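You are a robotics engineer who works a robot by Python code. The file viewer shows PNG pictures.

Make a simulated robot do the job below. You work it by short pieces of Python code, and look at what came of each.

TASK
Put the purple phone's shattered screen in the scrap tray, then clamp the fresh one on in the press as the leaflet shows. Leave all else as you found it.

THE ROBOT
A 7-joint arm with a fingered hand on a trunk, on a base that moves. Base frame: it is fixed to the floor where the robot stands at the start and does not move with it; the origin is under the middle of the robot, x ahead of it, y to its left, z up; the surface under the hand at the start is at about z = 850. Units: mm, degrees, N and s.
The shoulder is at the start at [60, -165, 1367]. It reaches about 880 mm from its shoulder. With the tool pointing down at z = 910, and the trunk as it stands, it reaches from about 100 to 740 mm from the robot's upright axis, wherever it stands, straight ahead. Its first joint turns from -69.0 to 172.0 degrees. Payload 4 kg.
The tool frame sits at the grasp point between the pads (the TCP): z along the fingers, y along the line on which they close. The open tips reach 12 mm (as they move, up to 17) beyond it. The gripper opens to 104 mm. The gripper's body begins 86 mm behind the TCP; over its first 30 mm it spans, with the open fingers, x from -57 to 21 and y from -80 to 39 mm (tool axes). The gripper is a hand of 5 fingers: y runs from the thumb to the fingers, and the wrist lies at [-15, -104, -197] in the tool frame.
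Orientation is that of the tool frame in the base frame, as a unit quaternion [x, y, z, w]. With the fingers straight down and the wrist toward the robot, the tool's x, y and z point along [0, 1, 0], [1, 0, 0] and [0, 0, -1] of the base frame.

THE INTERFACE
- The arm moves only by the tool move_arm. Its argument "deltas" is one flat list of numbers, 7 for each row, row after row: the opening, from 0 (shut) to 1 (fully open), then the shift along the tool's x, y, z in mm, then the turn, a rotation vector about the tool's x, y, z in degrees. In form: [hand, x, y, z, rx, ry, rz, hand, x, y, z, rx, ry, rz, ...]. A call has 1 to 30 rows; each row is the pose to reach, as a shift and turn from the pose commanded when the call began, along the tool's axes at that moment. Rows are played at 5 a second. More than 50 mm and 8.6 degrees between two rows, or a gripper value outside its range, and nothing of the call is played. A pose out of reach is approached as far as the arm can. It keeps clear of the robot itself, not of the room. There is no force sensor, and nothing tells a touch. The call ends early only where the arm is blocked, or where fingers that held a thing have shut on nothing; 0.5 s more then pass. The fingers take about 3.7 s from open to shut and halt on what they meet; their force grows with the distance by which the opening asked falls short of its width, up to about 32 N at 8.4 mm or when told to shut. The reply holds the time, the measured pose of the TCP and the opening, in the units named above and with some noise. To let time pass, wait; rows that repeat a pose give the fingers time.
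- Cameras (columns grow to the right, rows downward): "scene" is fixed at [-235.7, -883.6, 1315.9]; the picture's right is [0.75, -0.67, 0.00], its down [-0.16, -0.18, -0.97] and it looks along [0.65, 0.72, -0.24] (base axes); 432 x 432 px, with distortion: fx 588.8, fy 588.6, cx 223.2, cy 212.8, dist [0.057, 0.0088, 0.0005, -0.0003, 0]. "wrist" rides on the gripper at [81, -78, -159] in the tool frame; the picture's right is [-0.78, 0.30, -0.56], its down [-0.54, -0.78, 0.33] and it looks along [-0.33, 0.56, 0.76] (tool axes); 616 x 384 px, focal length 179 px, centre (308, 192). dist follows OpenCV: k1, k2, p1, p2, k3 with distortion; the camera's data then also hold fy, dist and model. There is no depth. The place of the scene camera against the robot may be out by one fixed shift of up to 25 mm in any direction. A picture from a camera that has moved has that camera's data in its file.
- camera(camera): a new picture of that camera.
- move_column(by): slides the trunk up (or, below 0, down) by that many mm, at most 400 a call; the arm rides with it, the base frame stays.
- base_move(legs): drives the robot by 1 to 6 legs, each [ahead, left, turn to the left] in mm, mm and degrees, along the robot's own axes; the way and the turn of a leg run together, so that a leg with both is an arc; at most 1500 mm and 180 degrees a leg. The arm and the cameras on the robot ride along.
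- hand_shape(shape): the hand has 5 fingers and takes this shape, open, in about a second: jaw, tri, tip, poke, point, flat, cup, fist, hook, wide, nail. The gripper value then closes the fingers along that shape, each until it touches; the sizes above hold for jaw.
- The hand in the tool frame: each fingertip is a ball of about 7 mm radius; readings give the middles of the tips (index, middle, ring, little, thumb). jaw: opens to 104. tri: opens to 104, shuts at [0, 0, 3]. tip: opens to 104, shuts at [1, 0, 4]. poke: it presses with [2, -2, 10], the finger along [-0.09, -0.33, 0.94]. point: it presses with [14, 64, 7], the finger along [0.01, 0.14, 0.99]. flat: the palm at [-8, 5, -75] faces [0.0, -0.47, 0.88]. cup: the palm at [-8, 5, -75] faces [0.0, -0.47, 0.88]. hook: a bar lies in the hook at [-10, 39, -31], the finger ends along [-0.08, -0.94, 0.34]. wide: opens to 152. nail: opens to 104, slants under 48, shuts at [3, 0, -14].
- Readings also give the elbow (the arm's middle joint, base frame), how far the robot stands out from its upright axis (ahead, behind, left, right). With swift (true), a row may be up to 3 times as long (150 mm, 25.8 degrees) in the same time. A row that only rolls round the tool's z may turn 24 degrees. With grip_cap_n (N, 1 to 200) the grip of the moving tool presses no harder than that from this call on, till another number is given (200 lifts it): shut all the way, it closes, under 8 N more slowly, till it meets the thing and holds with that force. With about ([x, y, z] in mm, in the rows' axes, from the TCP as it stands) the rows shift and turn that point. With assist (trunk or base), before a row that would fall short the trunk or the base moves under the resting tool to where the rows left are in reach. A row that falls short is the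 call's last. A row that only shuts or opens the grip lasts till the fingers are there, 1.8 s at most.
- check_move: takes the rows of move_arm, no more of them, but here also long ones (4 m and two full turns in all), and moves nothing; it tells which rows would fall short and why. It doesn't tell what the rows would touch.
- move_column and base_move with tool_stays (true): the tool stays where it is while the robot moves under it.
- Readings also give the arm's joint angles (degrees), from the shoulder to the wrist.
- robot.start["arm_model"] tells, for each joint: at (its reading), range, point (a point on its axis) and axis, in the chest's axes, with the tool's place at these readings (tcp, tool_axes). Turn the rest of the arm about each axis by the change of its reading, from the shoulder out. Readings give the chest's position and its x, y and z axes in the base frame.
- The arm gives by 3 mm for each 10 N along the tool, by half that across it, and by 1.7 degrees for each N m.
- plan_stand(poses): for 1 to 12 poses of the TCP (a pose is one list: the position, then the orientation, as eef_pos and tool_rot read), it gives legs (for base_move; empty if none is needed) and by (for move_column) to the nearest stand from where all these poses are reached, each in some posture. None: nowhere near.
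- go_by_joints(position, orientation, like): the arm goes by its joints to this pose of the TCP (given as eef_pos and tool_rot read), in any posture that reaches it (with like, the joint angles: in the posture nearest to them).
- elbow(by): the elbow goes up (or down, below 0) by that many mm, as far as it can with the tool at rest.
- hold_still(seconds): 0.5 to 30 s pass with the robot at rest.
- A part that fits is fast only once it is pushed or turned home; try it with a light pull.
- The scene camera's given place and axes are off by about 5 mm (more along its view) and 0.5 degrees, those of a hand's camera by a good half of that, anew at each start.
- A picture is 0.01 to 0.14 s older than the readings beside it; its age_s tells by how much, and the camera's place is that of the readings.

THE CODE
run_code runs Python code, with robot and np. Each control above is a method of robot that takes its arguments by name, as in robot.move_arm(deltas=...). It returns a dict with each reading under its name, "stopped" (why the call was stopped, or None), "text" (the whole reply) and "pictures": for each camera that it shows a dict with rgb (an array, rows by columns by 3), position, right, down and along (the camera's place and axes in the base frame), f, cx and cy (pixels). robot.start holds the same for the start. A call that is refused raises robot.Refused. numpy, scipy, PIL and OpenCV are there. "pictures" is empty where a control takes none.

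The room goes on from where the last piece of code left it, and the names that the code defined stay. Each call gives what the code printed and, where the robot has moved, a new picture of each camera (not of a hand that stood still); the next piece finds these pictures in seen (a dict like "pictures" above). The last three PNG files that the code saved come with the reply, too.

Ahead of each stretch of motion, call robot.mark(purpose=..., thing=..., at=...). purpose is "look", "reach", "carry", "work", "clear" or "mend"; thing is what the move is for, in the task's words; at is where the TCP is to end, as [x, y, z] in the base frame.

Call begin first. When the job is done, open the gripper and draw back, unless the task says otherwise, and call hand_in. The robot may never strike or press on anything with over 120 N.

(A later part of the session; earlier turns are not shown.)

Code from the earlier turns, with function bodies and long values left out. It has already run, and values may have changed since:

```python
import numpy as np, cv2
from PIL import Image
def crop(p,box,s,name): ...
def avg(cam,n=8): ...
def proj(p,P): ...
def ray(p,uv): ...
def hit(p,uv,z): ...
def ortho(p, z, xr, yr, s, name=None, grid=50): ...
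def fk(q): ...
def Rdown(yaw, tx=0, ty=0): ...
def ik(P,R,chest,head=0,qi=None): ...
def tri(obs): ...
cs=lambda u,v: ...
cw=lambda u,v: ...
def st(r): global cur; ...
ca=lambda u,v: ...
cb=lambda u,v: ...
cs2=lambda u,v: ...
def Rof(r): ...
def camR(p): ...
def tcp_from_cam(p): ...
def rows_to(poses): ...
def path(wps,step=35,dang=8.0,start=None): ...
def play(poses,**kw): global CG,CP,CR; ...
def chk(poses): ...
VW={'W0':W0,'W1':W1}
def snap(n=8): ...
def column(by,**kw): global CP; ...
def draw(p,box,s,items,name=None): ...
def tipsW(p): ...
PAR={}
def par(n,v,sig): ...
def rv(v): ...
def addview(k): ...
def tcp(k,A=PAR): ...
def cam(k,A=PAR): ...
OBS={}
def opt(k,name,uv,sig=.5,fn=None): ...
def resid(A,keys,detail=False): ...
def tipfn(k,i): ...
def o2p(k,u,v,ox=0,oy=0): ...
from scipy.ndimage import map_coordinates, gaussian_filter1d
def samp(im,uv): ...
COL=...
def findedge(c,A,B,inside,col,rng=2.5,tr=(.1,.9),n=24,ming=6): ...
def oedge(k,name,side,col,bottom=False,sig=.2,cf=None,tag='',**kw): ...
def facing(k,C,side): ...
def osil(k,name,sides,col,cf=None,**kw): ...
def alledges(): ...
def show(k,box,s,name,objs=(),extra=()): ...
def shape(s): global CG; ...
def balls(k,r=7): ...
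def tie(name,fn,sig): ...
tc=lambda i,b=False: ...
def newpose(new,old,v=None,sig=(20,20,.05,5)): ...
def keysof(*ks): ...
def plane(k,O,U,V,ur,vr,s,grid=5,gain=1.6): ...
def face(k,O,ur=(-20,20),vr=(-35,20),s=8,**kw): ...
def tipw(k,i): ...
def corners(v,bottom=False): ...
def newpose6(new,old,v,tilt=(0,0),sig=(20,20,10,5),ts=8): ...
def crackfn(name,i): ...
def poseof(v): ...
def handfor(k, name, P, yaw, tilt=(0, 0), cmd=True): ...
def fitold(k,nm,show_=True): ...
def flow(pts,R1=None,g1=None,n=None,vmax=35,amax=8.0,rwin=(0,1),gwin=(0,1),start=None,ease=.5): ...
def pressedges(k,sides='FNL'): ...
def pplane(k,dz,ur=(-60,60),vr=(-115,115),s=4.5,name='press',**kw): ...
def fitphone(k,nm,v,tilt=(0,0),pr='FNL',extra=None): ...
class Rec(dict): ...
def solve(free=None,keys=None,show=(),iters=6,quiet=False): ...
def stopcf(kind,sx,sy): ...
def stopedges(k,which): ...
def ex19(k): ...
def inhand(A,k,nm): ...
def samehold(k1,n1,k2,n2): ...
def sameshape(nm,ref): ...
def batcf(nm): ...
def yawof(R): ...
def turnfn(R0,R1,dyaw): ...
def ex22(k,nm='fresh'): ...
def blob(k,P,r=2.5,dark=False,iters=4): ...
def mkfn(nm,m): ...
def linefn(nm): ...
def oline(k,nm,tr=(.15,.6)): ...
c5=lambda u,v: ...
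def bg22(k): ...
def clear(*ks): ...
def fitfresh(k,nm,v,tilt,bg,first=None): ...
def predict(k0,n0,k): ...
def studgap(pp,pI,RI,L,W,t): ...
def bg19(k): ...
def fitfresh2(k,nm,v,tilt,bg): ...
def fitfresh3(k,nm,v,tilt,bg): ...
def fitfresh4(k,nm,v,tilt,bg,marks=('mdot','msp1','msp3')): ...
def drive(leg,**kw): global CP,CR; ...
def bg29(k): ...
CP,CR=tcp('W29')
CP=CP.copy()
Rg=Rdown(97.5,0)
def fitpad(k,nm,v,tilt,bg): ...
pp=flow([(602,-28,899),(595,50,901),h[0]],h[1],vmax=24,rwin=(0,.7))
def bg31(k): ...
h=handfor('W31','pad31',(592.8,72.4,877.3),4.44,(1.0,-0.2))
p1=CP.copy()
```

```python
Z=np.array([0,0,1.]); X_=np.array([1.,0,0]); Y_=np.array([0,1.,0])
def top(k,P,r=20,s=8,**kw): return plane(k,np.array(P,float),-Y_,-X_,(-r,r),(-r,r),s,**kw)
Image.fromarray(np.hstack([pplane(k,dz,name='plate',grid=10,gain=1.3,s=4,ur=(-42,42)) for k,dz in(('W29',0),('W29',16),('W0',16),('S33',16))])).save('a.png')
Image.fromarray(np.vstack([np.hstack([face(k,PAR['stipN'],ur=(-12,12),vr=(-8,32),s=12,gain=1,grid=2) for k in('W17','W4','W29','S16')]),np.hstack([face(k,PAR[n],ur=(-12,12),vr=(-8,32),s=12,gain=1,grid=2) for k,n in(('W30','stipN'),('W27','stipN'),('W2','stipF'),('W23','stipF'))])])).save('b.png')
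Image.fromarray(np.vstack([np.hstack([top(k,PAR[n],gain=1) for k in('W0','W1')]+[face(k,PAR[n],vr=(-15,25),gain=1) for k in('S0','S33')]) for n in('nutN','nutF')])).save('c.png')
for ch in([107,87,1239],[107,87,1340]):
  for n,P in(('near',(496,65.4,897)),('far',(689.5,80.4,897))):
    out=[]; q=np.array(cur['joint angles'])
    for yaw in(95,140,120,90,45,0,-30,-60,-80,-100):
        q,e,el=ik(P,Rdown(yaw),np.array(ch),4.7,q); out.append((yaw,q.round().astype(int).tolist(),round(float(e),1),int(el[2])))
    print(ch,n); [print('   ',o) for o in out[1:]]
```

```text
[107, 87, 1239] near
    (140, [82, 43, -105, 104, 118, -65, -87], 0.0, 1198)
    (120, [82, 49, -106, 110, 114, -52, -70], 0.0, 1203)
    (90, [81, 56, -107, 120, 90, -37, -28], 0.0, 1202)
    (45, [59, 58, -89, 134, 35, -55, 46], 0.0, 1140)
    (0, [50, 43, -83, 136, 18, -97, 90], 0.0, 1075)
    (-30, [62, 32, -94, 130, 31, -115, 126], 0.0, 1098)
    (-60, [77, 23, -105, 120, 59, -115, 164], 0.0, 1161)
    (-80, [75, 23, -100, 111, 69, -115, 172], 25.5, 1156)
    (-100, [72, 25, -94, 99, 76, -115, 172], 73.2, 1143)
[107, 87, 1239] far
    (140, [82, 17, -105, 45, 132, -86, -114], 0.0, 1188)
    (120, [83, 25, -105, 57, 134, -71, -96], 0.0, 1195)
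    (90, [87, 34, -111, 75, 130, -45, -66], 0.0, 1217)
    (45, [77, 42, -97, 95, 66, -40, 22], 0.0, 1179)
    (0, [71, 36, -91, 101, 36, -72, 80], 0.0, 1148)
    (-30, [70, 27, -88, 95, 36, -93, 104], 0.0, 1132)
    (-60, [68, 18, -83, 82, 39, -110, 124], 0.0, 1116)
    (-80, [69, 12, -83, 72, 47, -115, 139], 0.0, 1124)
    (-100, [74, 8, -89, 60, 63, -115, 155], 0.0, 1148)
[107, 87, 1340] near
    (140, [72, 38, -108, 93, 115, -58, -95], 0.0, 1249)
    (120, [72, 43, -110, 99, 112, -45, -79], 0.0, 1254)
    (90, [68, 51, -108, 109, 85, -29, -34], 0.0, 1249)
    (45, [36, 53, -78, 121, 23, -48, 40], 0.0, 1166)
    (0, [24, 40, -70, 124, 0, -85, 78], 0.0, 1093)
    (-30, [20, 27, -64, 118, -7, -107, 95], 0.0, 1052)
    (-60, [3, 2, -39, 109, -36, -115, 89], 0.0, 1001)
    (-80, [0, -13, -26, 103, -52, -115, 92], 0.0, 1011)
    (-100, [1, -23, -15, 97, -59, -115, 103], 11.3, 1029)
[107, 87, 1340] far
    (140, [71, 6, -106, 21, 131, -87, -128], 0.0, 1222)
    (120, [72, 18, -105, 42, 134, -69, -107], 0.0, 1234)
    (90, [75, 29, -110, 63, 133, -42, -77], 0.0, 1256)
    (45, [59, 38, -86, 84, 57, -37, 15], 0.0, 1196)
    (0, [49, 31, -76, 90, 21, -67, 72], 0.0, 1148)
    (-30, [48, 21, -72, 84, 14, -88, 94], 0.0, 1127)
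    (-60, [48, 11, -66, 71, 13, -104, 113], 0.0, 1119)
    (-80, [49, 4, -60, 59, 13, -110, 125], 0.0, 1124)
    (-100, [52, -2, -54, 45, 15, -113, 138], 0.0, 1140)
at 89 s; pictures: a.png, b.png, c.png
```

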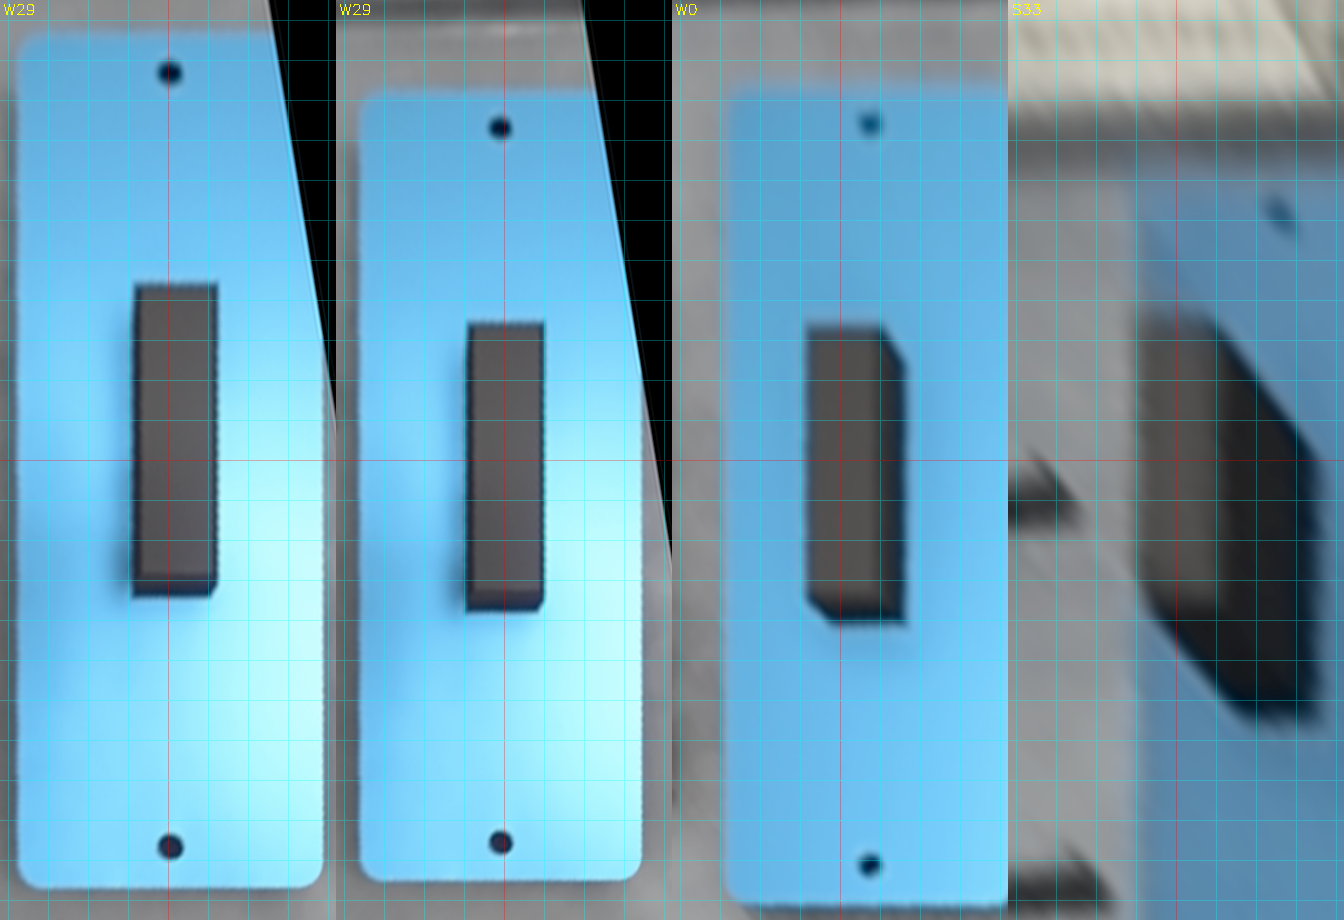

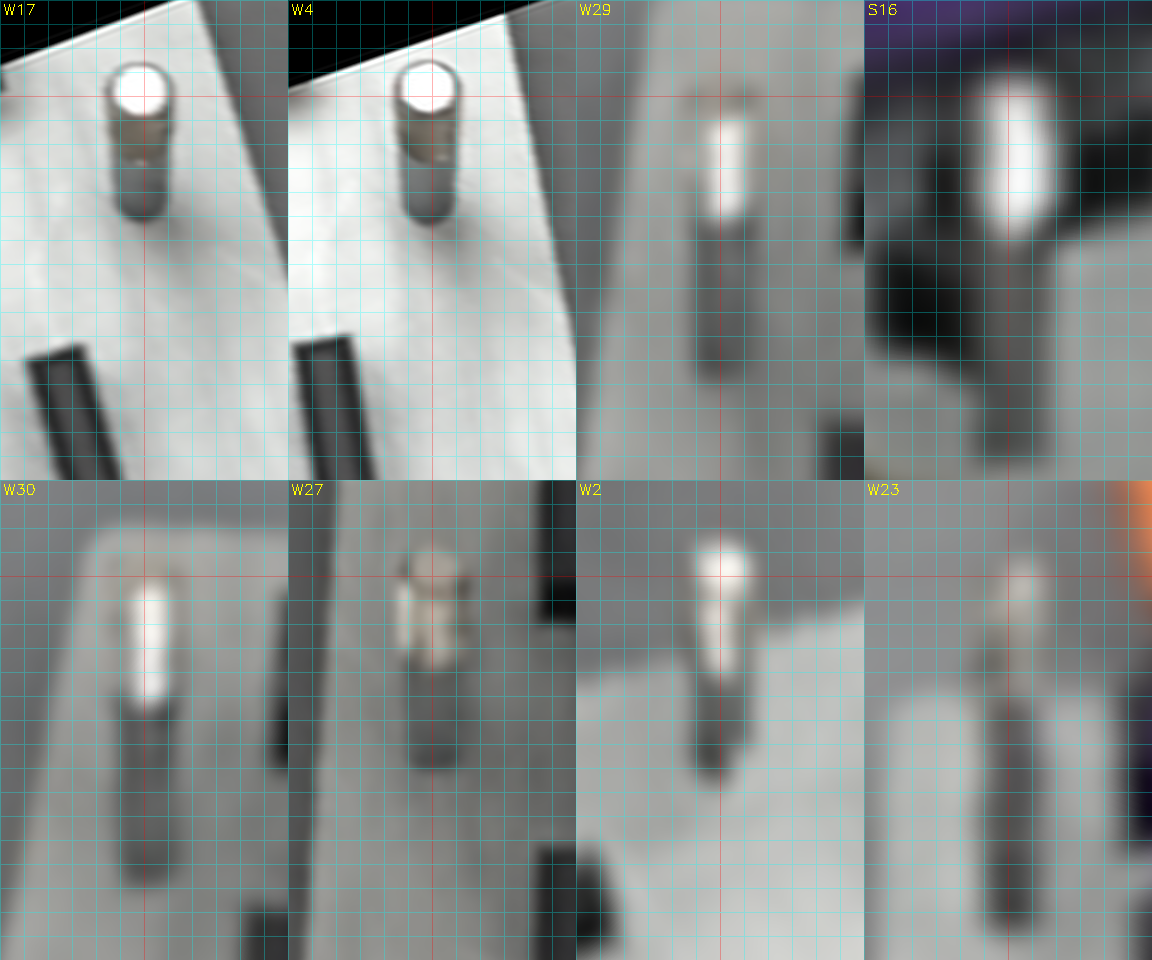

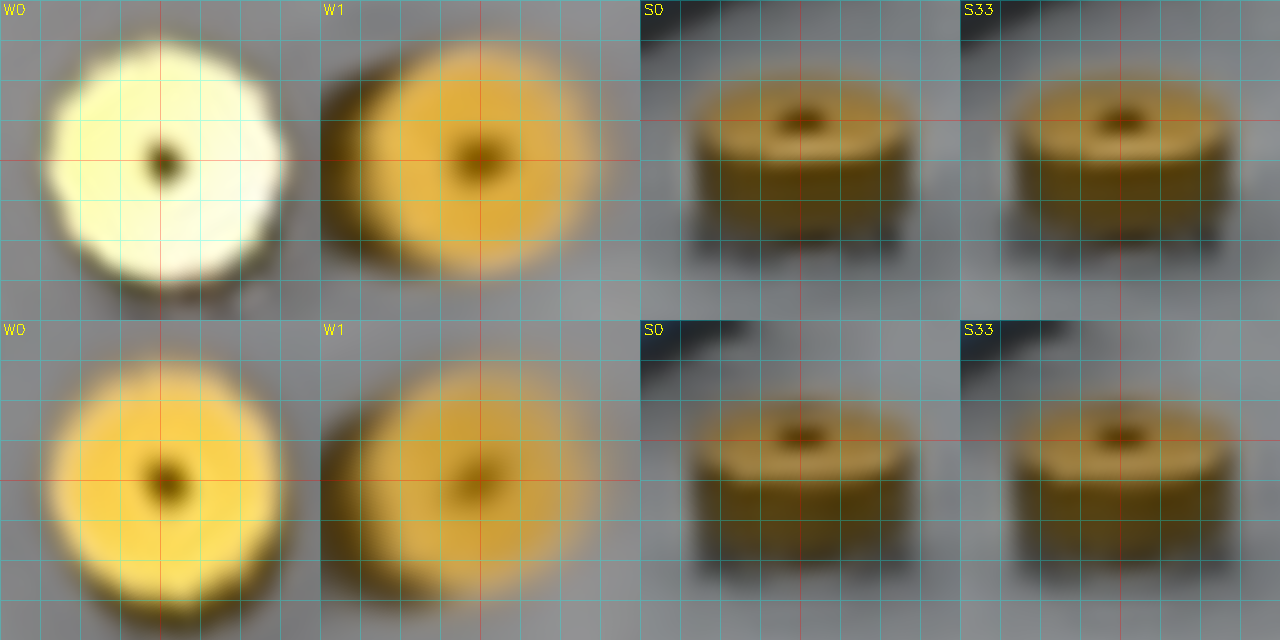

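```python
robot.mark(purpose='reach',thing="blue plate of the press",at=[611.6,-144,882])
drive([0.6,-217,0])
w,s=snap(); addview('W34')
def disc(k,P,r,n=Z,dark=True,col='bright',rng=1.5,arc=None,full=False):
    # centre of a round mark on a plane, by its rim
    c=cam(k); P=np.array(P,float); u=np.cross(Y_,n); u/=np.linalg.norm(u); v=np.cross(n,u)
    th=np.radians(np.arange(0,360,8) if arc is None else arc); D=np.outer(np.cos(th),u)+np.outer(np.sin(th),v)
    for it in range(3):
        s=np.arange(max(.3,r-rng),r+rng,.05); pr=COL[col](samp(c['rgb'],proj(c,P+D[:,None]*s[None,:,None]))); g=gaussian_filter1d(pr,5,axis=1,order=1)*(1 if dark else -1)
        rr=s[g.argmax(1)]; wgt=np.clip(g.max(1),1e-6,None); wgt=np.minimum(wgt/np.median(wgt),1)
        M=np.c_[np.cos(th),np.sin(th),np.ones(len(th))]; w2=wgt.copy()
        for _ in range(6):
            x=np.linalg.lstsq(M*w2[:,None],rr*w2,rcond=None)[0]; e=rr-M@x; w2=wgt/(1+(e/.4)**2)
        P=P+x[0]*u+x[1]*v; r=x[2]
    return (proj(c,P[None])[0],P,r,np.median(np.abs(e))) if full else proj(c,P[None])[0]
par('hs',[96.8,896.3],[2,3])
def holefn(nm,sg): return lambda A:(lambda P,R:P+R[:,0]*sg*A['hs'][0])(*poseof(A[nm]))
def studfn(sg): return lambda A:(lambda P,R:np.r_[(P+R[:,0]*sg*A['hs'][0])[:2],A['hs'][1]])(*poseof(A['press']))
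tie('holes2',lambda A:np.r_[A['holeN']-holefn('plate',-1)(A),A['holeF']-holefn('plate',1)(A),A['stipN']-studfn(-1)(A),A['stipF']-studfn(1)(A)],.05)
for k in('W29','W30'):
    for n in('holeN','holeF'): o=disc(k,PAR[n],3.2,full=True); print(k,n,o[1],round(o[2],2)); opt(k,n,o[0],.15)
for k in('W2','W3','W4','W17','W6'):
    o=disc(k,PAR['stipN']+[0,0,1],2.2,dark=False,full=True,rng=1); print(k,o[1],round(o[2],2)); opt(k,'stipN',o[0],.2)
for key in[('S0','stipN'),('S0','stipF'),('W22','stipN')]: OBS[key]=OBS[key][:4]+(1.0,)
k='W34'
def bg34(k):
    oedge(k,'press','N','bright',rng=1.5); oedge(k,'press','R','bright',tr=(.3,.95),rng=1.5)
for it in range(2):
    bg34(k); osil(k,'plate','NR','blue',sig=.3,n=36); osil(k,'plate','L','blue',sig=.3,tr=(.06,.55)); osil(k,'plate','F','blue',sig=.3,tr=(.6,.9)); opt(k,'holeN',disc(k,PAR['holeN'],3.2),.15)
    solve(['v'+k],keysof(k))
solve(show=['wm','vW34','press','plate','hs','holeN','holeF','stipN','stipF']); print(tcp(k)[0],tcp(k)[0]-CP)
show('S34',(180,215,360,335),6,'a.png'); show('W34',(60,90,410,384),3.3,'b.png',['plate','press']);
```

```text
t 91.5 pos [612.6, -142.8, 925.7] rot [-0.022, 1.0, 0.001, 0.0] w 83.3 stopped None
  q [89.6, 67.5, -109.3, 89.5, 129.3, -59.9, -83.1] base [108.2, 91.5, 4.8] chest [107.6, 89.9, 1239.1]
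  meas-cmd [-3.7  0.6  0.7] [0.11, 0.0, -0.08]
view 34
W29 holeN [ 515.1 -148.3  868.5] 3.19
W29 holeF [ 708.4 -139.9  868.6] 2.87
W30 holeN [ 515.1 -148.4  868.5] 3.29
W30 holeF [ 708.5 -140.1  868.6] 3.02
W2 [496.1  65.5 896.4] 2.04
W3 [496.2  65.3 896.4] 2.07
W4 [496.2  65.1 896.4] 2.09
W17 [496.1  65.3 896.4] 2.08
W6 [496.2  65.2 896.4] 2.09
rms 0.59 n 1154 bad [(('S0', 'oldNb'), [-4.7, -0.6]), (('W19', 'phone19Rb'), [3.1, -1.3])]
wm [1.76, -1.98, -0.18, -0.3, -0.24, 0.37] +- [0.26, 0.32, 0.46, 0.06, 0.07, 0.04]
vW34 [0.02, 0.16, 0.1, -0.01, 0.03, 0.01] +- [0.24, 0.26, 0.3, 0.07, 0.07, 0.05]
press [592.66, 72.92, 863.19, 4.43, 215.59, 103.82, 10.0] +- [0.16, 0.17, 0.33, 0.05, 0.22, 0.15, 2.0]
plate [611.64, -143.9, 868.42, 2.45, 214.13, 76.01, 7.43] +- [0.29, 0.26, 0.4, 0.06, 0.31, 0.25, 0.41]
hs [96.79, 896.6] +- [0.12, 0.46]
holeN [514.94, -148.07, 868.42] +- [0.28, 0.26, 0.4]
holeF [708.34, -139.77, 868.43] +- [0.34, 0.29, 0.4]
stipN [496.16, 65.45, 896.6] +- [0.19, 0.19, 0.46]
stipF [689.16, 80.39, 896.6] +- [0.22, 0.2, 0.46]
[ 612.  -142.9  925.3] [-4.3  0.6  0.3]
at 91 s; pictures: scene, wrist, a.png, b.png
```

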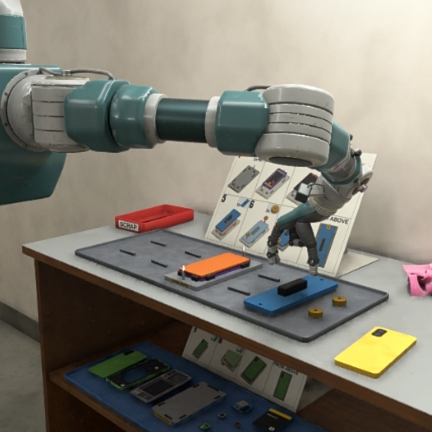

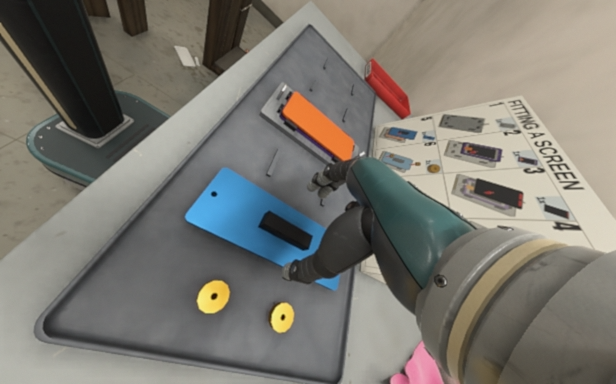

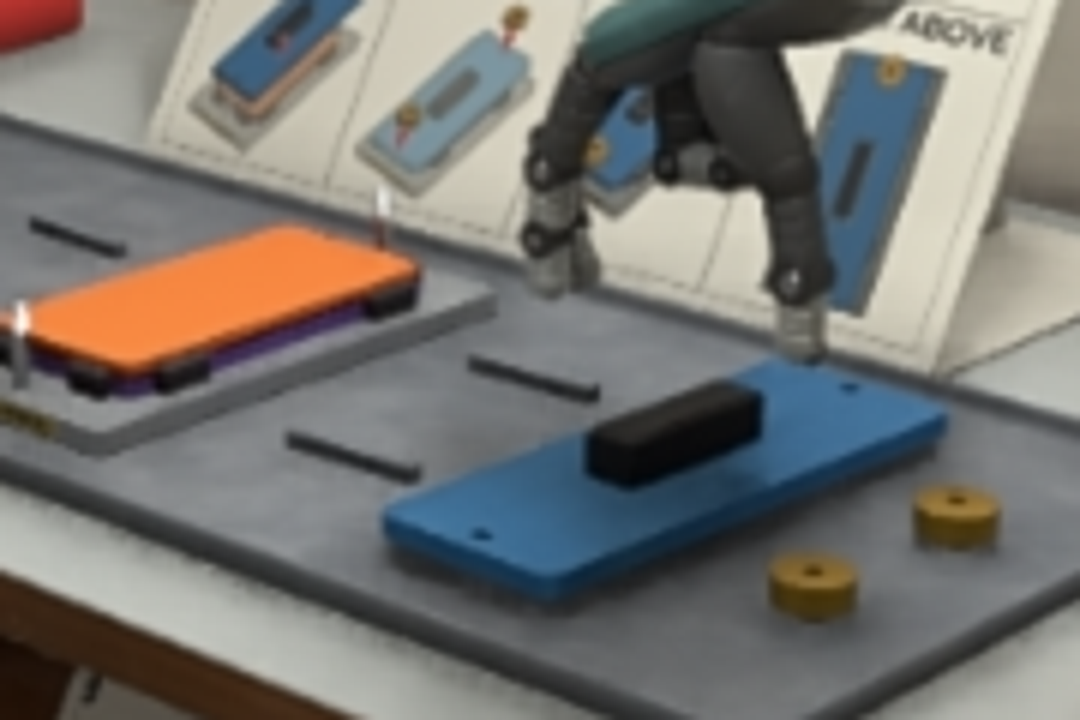

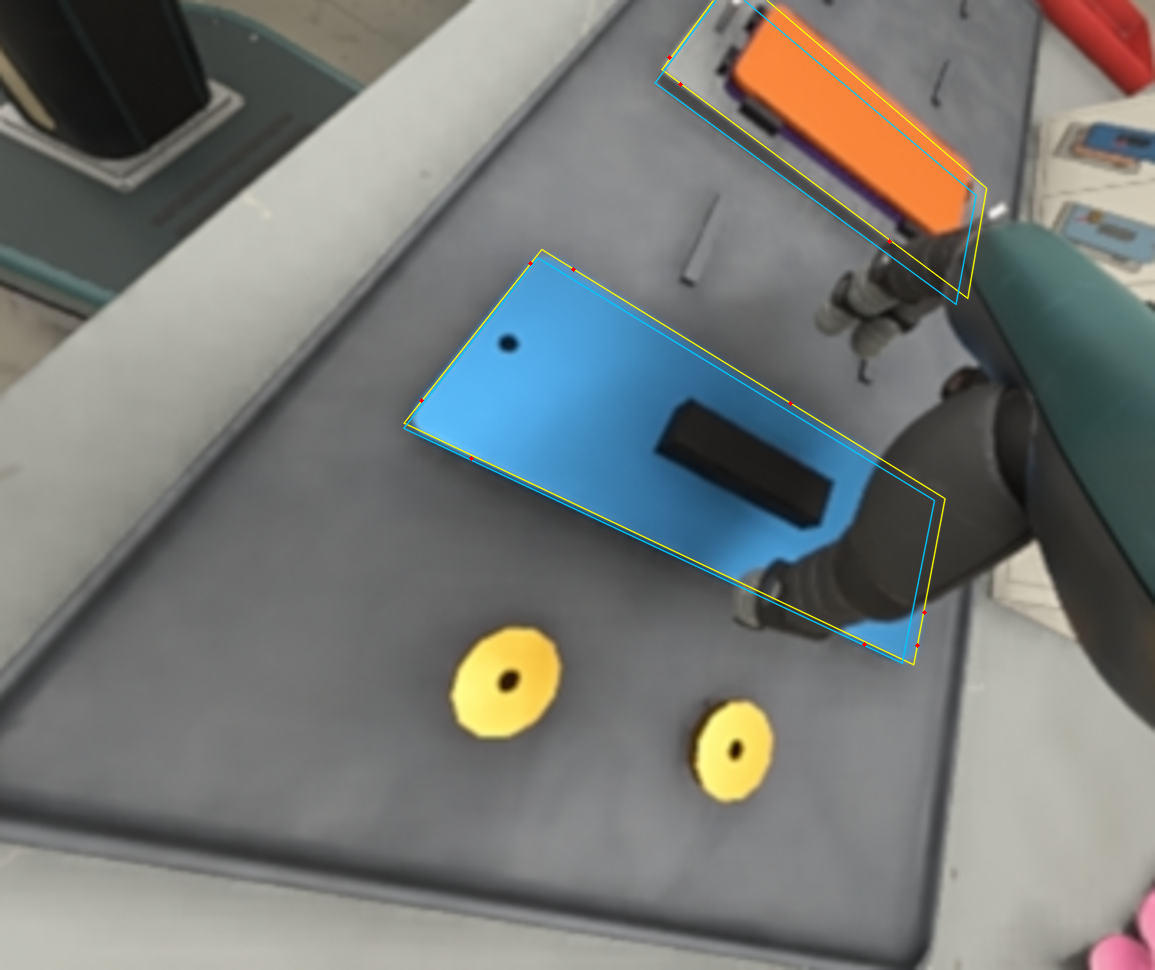

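```python
for n in('nutN','nutF'):
    o=disc('W34',PAR[n],2.8,full=True); o2=disc('W34',PAR[n],14,dark=False,full=True); print(n,o[1],round(o[2],2),o2[1],round(o2[2],2)); opt('W34',n,o[0],.15)
    opt('W0',n,disc('W0',PAR[n],14,dark=False),.25)
solve(show=['nutN','nutF'])
CP,CR=tcp('W34'); CP=CP.copy()
Rg=Rdown(92.45,0); p1=np.array([611.6,-143.8,884.0])
pp=[(CP+(p1-CP)*t,Rg,0.81+(0.30-0.81)*t) for t in np.arange(1,11)/10]
play(pp,grip_cap_n=14)
w,s=snap(); addview('W35')
k='W35'
def plateedges(k,nm):
    P,R=poseof(PAR[nm]); osil(k,nm,'NR','blue',sig=.25,n=36); osil(k,nm,'L','blue',sig=.25,tr=(.06,.5)); osil(k,nm,'F','blue',sig=.3,tr=(.6,.9)); opt(k,nm+'holeN',disc(k,holefn(nm,-1)(PAR),3.2,R[:,2]),.15,holefn(nm,-1))
def bg35(k):
    bg34(k)
    for n in('nutN','nutF'): opt(k,n,disc(k,PAR[n],2.8),.15)
for it in range(2): bg35(k); plateedges(k,'plate'); solve(['v'+k],keysof(k),show='all' if it else ())
print(tcp(k)[0],tcp(k)[0]-CP)
show('S35',(235,245,355,325),9,'a.png',[],balls('S35')); show('W35',(180,120,410,350),4.5,'b.png',['plate'],balls('W35'));
Image.fromarray(np.vstack([np.hstack([face(c+'35',tipw(c+'35',i)) for i in (0,4)]) for c in 'SW'])).save('c.png')
```

```text
nutN [ 573.8 -235.3  867.5] 2.73 [ 573.8 -235.3  867.5] 13.99
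nutF [ 653.3 -229.1  867.5] 2.6 [ 653.2 -229.1  867.5] 14.06
rms 0.59 n 1158 bad [(('S0', 'oldNb'), [-4.7, -0.6]), (('W19', 'phone19Rb'), [3.1, -1.3])]
nutN [573.68, -235.36, 867.23] +- [0.38, 0.31, 0.69]
nutF [653.28, -229.18, 867.23] +- [0.52, 0.33, 0.69]
t 93.9 pos [610.8, -145.3, 883.2] rot [-0.022, 1.0, 0.002, 0.0] w 32.5 stopped None
  q [83.8, 65.7, -108.7, 86.4, 130.1, -56.6, -87.2] base [108.1, 91.1, 4.8] chest [107.9, 88.3, 1239.3]
  rows 10 meas-cmd [-0.8 -1.5 -0.8] [0.23, 0.0, 0.07]
  tips [[9.4, 20.7, 3.9], [-9.5, 21.2, 2.3], [-24.9, -7.0, -56.5], [-35.8, -8.9, -61.9], [0.1, -23.8, 3.0]]
view 35
rms 1.35 n 18 bad [(('W35', 'plateRb'), [2.5, 4.4])]
vW35 [0.2, 0.1, -0.07, 0.01, 0.04, -0.05] +- [0.08, 0.07, 0.14, 0.06, 0.06, 0.03]
[ 611.2 -145.7  883.8] [-0.4 -1.9 -0.2]
at 94 s; pictures: scene, wrist, a.png, b.png, c.png
```

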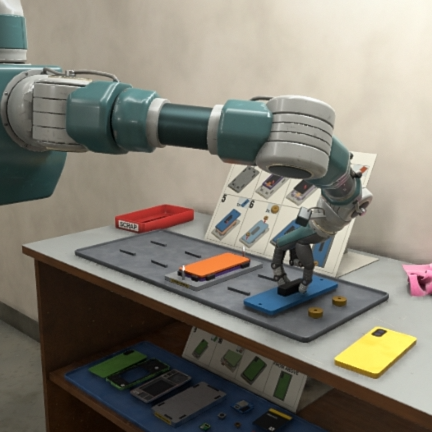

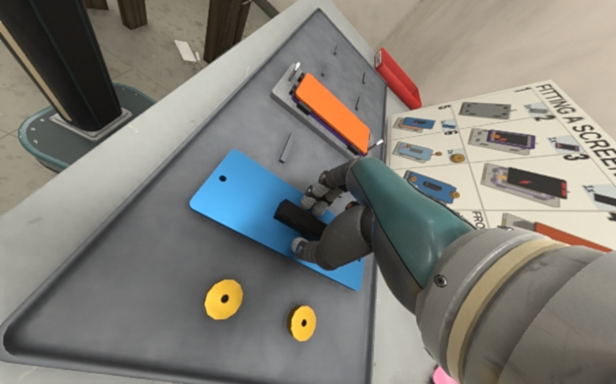

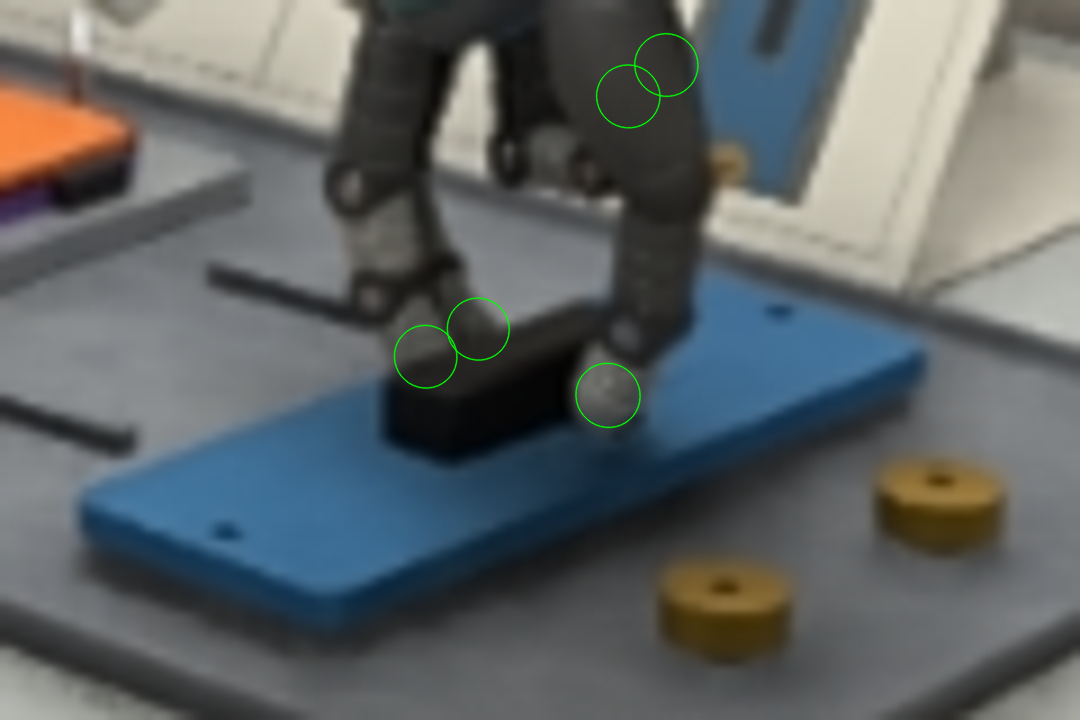

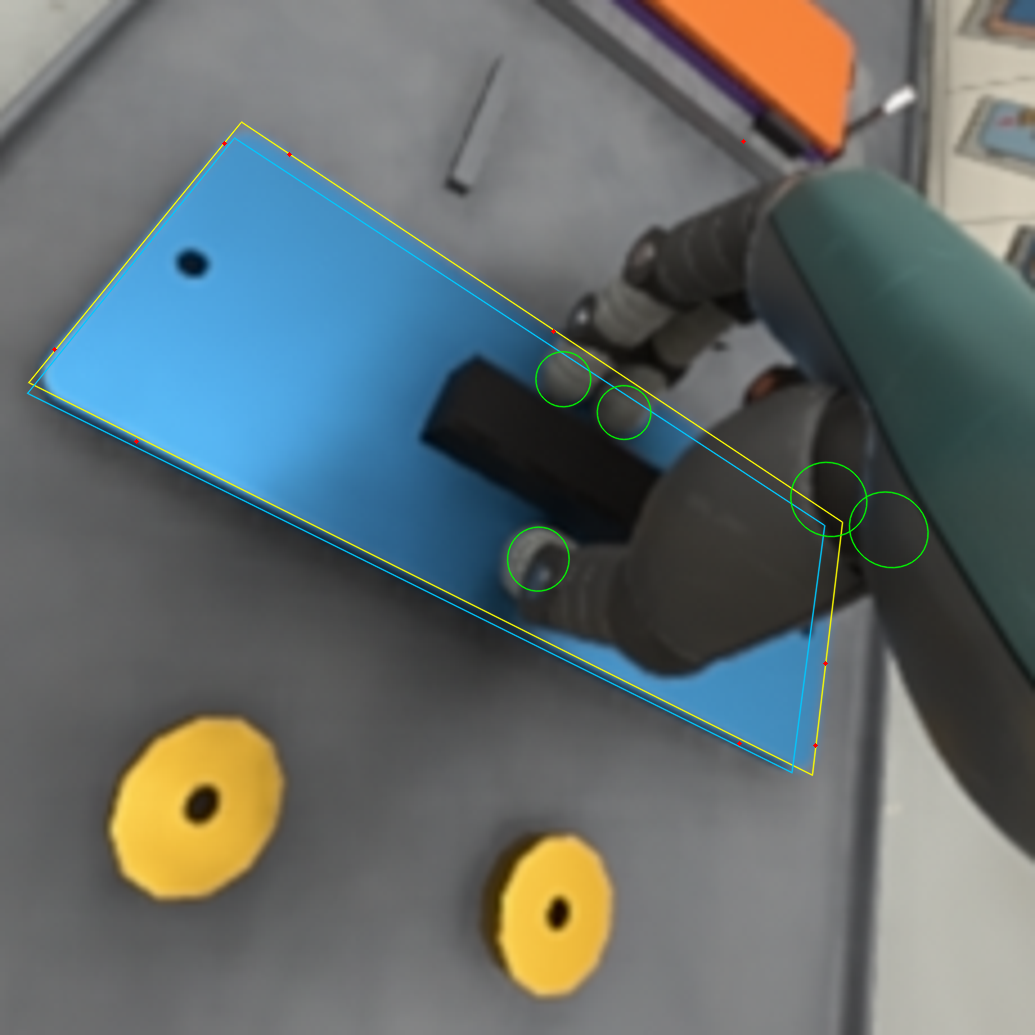

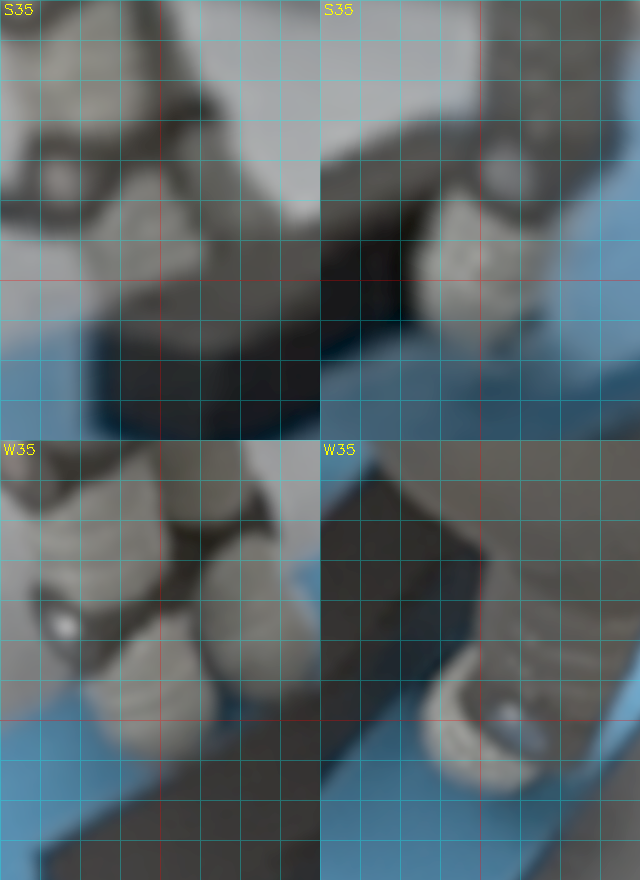

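```python
OBS.pop(('W35','plateRb')); oedge('W35','plate','R','blue',sig=.25,n=36)
p1=CP+[0.4,2.6,-1.6]
play([(p1,Rg,0.26),(p1,Rg,0.0),(p1,Rg,0.0),(p1,Rg,0.0)],grip_cap_n=14)
if not cur['stopped'] and cur['grip_width']>12:
    robot.mark(purpose='carry',thing="blue plate of the press",at=[592.7,74,899])
    play(path([(p1+[0,0,3],Rg,0,3),(p1+[0,0,21],Rg,0,9)]))
w,s=snap(); addview('W36')
def plateedges(k,nm):
    P,R=poseof(PAR[nm])
    for s_ in 'NR': oedge(k,nm,s_,'blue',sig=.25,n=36,rng=3)
    osil(k,nm,'L','blue',sig=.25,tr=(.06,.45),rng=3); osil(k,nm,'F','blue',sig=.3,tr=(.6,.9),rng=3)
    uv=blob(k,holefn(nm,-1)(PAR),6,True); Ph=cam(k)['position']+ray(cam(k),uv)*((P-cam(k)['position'])@R[:,2])/(ray(cam(k),uv)@R[:,2])
    opt(k,nm+'holeN',disc(k,Ph,3.2,R[:,2]),.15,holefn(nm,-1))
def fitplate(k,nm,v,tilt,bg,holes=True):
    sk='S'+k[1:]; clear(k,sk); newpose6(nm,'plate',v,tilt)
    for it in range(3):
        bg(k); plateedges(k,nm); osil(sk,nm,'FLRN','blue',rng=2.5,sig=.3)
        if holes and it:
            for sg_ in(-1,1): opt(sk,nm+'hole%d'%sg_,blob(sk,holefn(nm,sg_)(PAR),2.2,True),.25,holefn(nm,sg_))
        solve(['v'+k,nm],keysof(k,sk),show='all' if it==2 else ())
    P,R=tcp(k); print(P,P-VW[k]['CP']); print((corners(PAR[nm])-P)@R)
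fitplate('W36','plate36',[611.6,-143.9,889.4,2.45],(0,0),bg35)
show('S36',(235,235,355,325),9,'a.png',['plate36']); show('W36',(180,120,410,350),4.5,'b.png',['plate36'],balls('W36'));
```

```text
t 95.9 pos [611.5, -142.7, 882.9] rot [-0.022, 1.0, 0.002, 0.0] w 15.5 stopped None
  q [83.6, 65.3, -108.7, 86.4, 130.1, -56.2, -87.1] base [108.1, 91.1, 4.8] chest [107.8, 88.1, 1239.3]
  rows 4 meas-cmd [-0.5 -1.5  0.5] [0.23, 0.0, 0.07]
  tips [[8.7, 12.3, 4.7], [-8.4, 12.1, 4.3], [-25.1, -7.5, -62.0], [-35.8, -7.3, -67.1], [-0.2, -18.2, 3.5]]
t 96.9 pos [611.2, -142.2, 902.0] rot [-0.022, 1.0, 0.002, 0.0] w 14.3 stopped None
  q [85.6, 66.6, -107.7, 88.1, 129.0, -58.2, -84.6] base [108.1, 91.1, 4.8] chest [108.2, 88.1, 1239.2]
  rows 3 meas-cmd [-0.8 -1.  -1.4] [0.23, 0.0, 0.07]
  tips [[8.7, 12.3, 4.7], [-8.4, 12.1, 4.3], [-24.6, -4.2, -66.7], [-37.5, -5.9, -70.4], [-0.2, -18.2, 3.5]]
view 36
rms 0.86 n 30 bad []
vW36 [0.47, -0.53, 0.28, -0.03, -0.0, 0.03] +- [0.12, 0.09, 0.19, 0.07, 0.07, 0.04]
plate36 [612.21, -146.39, 888.68, 1.82, 214.14, 76.03, 7.44, 0.37, -0.16] +- [0.15, 0.18, 0.2, 0.11, 0.05, 0.05, 0.05, 0.33, 0.12]
[ 611.9 -143.   902.6] [-0.1 -1.8 -0.8]
[[-107.7   33.2   13.5]
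 [-106.7  -42.8   13.7]
 [ 107.4  -40.2   14.3]
 [ 106.4   35.9   14.2]]
at 97 s; pictures: scene, wrist, a.png, b.png
```

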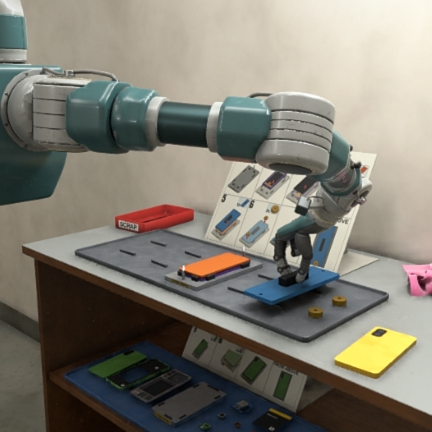

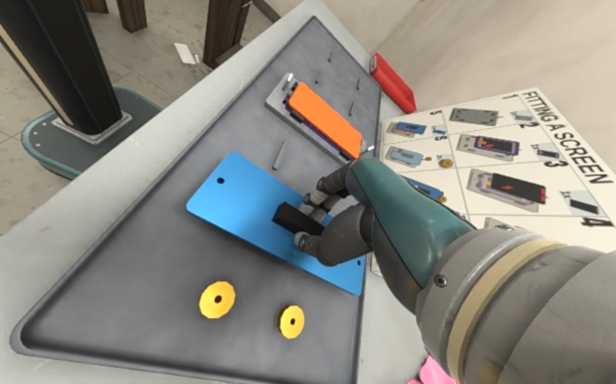

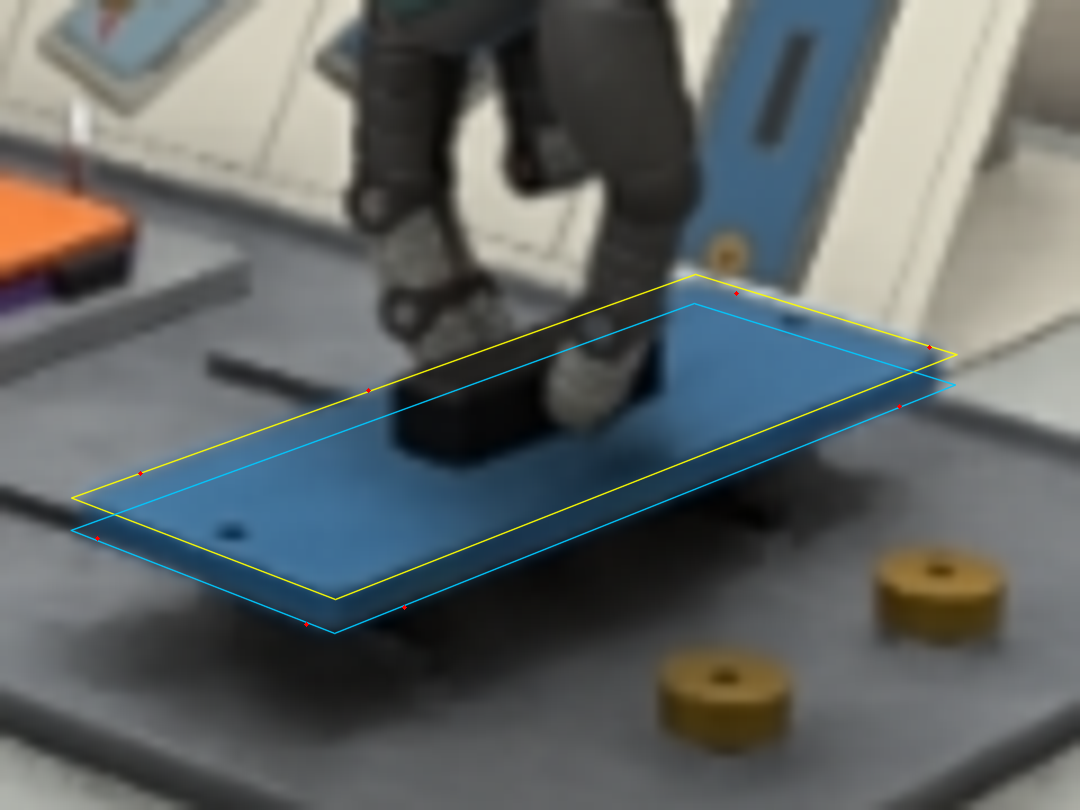

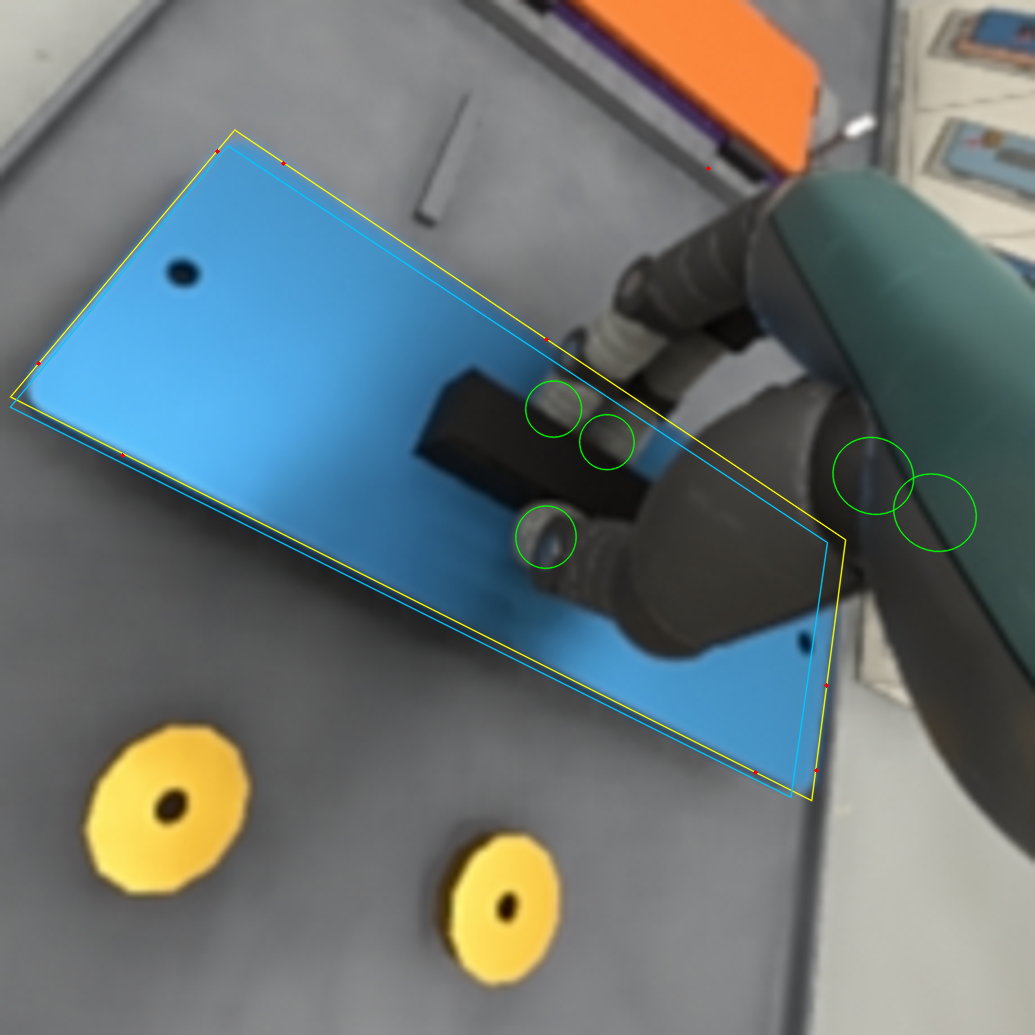

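```python
def plateedges(k,nm):
    P,R=poseof(PAR[nm]); c=cam(k)
    for s_ in 'NR': oedge(k,nm,s_,'blue',sig=.3,n=36,rng=3)
    osil(k,nm,'L','blue',sig=.3,tr=(.06,.45),rng=3); osil(k,nm,'F','blue',sig=.35,tr=(.6,.9),rng=3)
    for sg_ in(-1,1):
        uv=blob(k,holefn(nm,sg_)(PAR),6 if sg_<0 else 3,True); Ph=c['position']+ray(c,uv)*((P-c['position'])@R[:,2])/(ray(c,uv)@R[:,2])
        opt(k,nm+'hole'+'N F'[sg_+1],disc(k,Ph,3.1,R[:,2]),.12,holefn(nm,sg_))
fitplate('W36','plate36',PAR['plate36'][:4],(0,0),bg35)
h=handfor('W36','plate36',(592.66,72.92,908.6),4.43); print(h[0])
pp=flow([(609,-115,925),(600,-20,935),(593,62,933),h[0]],h[1],vmax=28,rwin=(0,.7)); print(len(pp),[float(x) for x in studgap(pp,*inhand(PAR,'W36','plate36'),214,76,8)])
play(pp)
w,s=snap(); addview('W37')
def bg37(k):
    pressedges(k,'NR')
fitplate('W37','plate37',*predict('W36','plate36','W37'),bg37)
def studs(): return [('poly',[PAR[n]+[3*np.cos(t),3*np.sin(t),dz] for t in np.linspace(0,6.28,20)],(255,0,0)) for n in('stipN','stipF') for dz in(0,-33.4)]
show('S37',(150,215,280,305),9,'a.png',['plate37'],studs()); show('W37',(160,120,410,350),4.3,'b.png',['plate37','press'],studs());
```

```text
rms 0.82 n 32 bad []
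vW36 [0.46, -0.54, 0.33, -0.03, -0.01, 0.03] +- [0.12, 0.09, 0.19, 0.07, 0.07, 0.04]
plate36 [612.18, -146.15, 888.55, 1.9, 214.14, 76.03, 7.44, 0.35, -0.1] +- [0.14, 0.14, 0.19, 0.08, 0.05, 0.05, 0.05, 0.35, 0.12]
[ 611.9 -143.   902.7] [-0.1 -1.8 -0.7]
[[-107.6   33.7   13.8]
 [-106.8  -42.4   14. ]
 [ 107.3  -40.1   14.4]
 [ 106.5   35.9   14.2]]
[592.4  77.9 923.4]
15 [171.4, 166.1, 158.7, 148.1, 132.1, 110.4, 85.2, 60.3, 37.2, 18.8, 15.1, 14.4, 12.5, 8.6, 4.8]
t 100.3 pos [592.3, 76.8, 923.1] rot [-0.041, 0.999, -0.001, 0.0] w 14.2 stopped None
  q [91.2, 45.2, -112.0, 100.9, 117.0, -41.4, -52.0] base [108.1, 91.1, 4.8] chest [110.0, 88.7, 1239.9]
  rows 15 meas-cmd [-0.1 -1.1 -0.3] [0.25, -0.07, -0.28]
  tips [[8.7, 12.3, 4.7], [-8.4, 12.1, 4.3], [-24.6, -4.2, -66.7], [-37.5, -5.9, -70.4], [-0.5, -18.2, 3.0]]
view 37
no edge ('W37', 'pressN')
rms 3.9 n 28 bad [(('W37', 'plate37R'), [-0.8, -5.3]), (('S37', 'plate37hole-1'), [1.4, -19.6])]
vW37 [-1.01, 0.3, -0.48, -0.0, 0.04, 0.01] +- [0.16, 0.15, 0.28, 0.08, 0.08, 0.06]
plate37 [592.23, 73.42, 908.05, 5.82, 214.13, 76.03, 7.43, -0.07, -0.05] +- [0.16, 0.19, 0.24, 0.1, 0.05, 0.05, 0.05, 0.37, 0.14]
[591.8  76.6 922.7] [-0.6 -1.4 -0.7]
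[[-106.5   36.9   14.5]
 [-108.   -39.1   14.5]
 [ 106.1  -43.2   14.9]
 [ 107.6   32.8   14.8]]
at 100 s; pictures: scene, wrist, a.png, b.png
```

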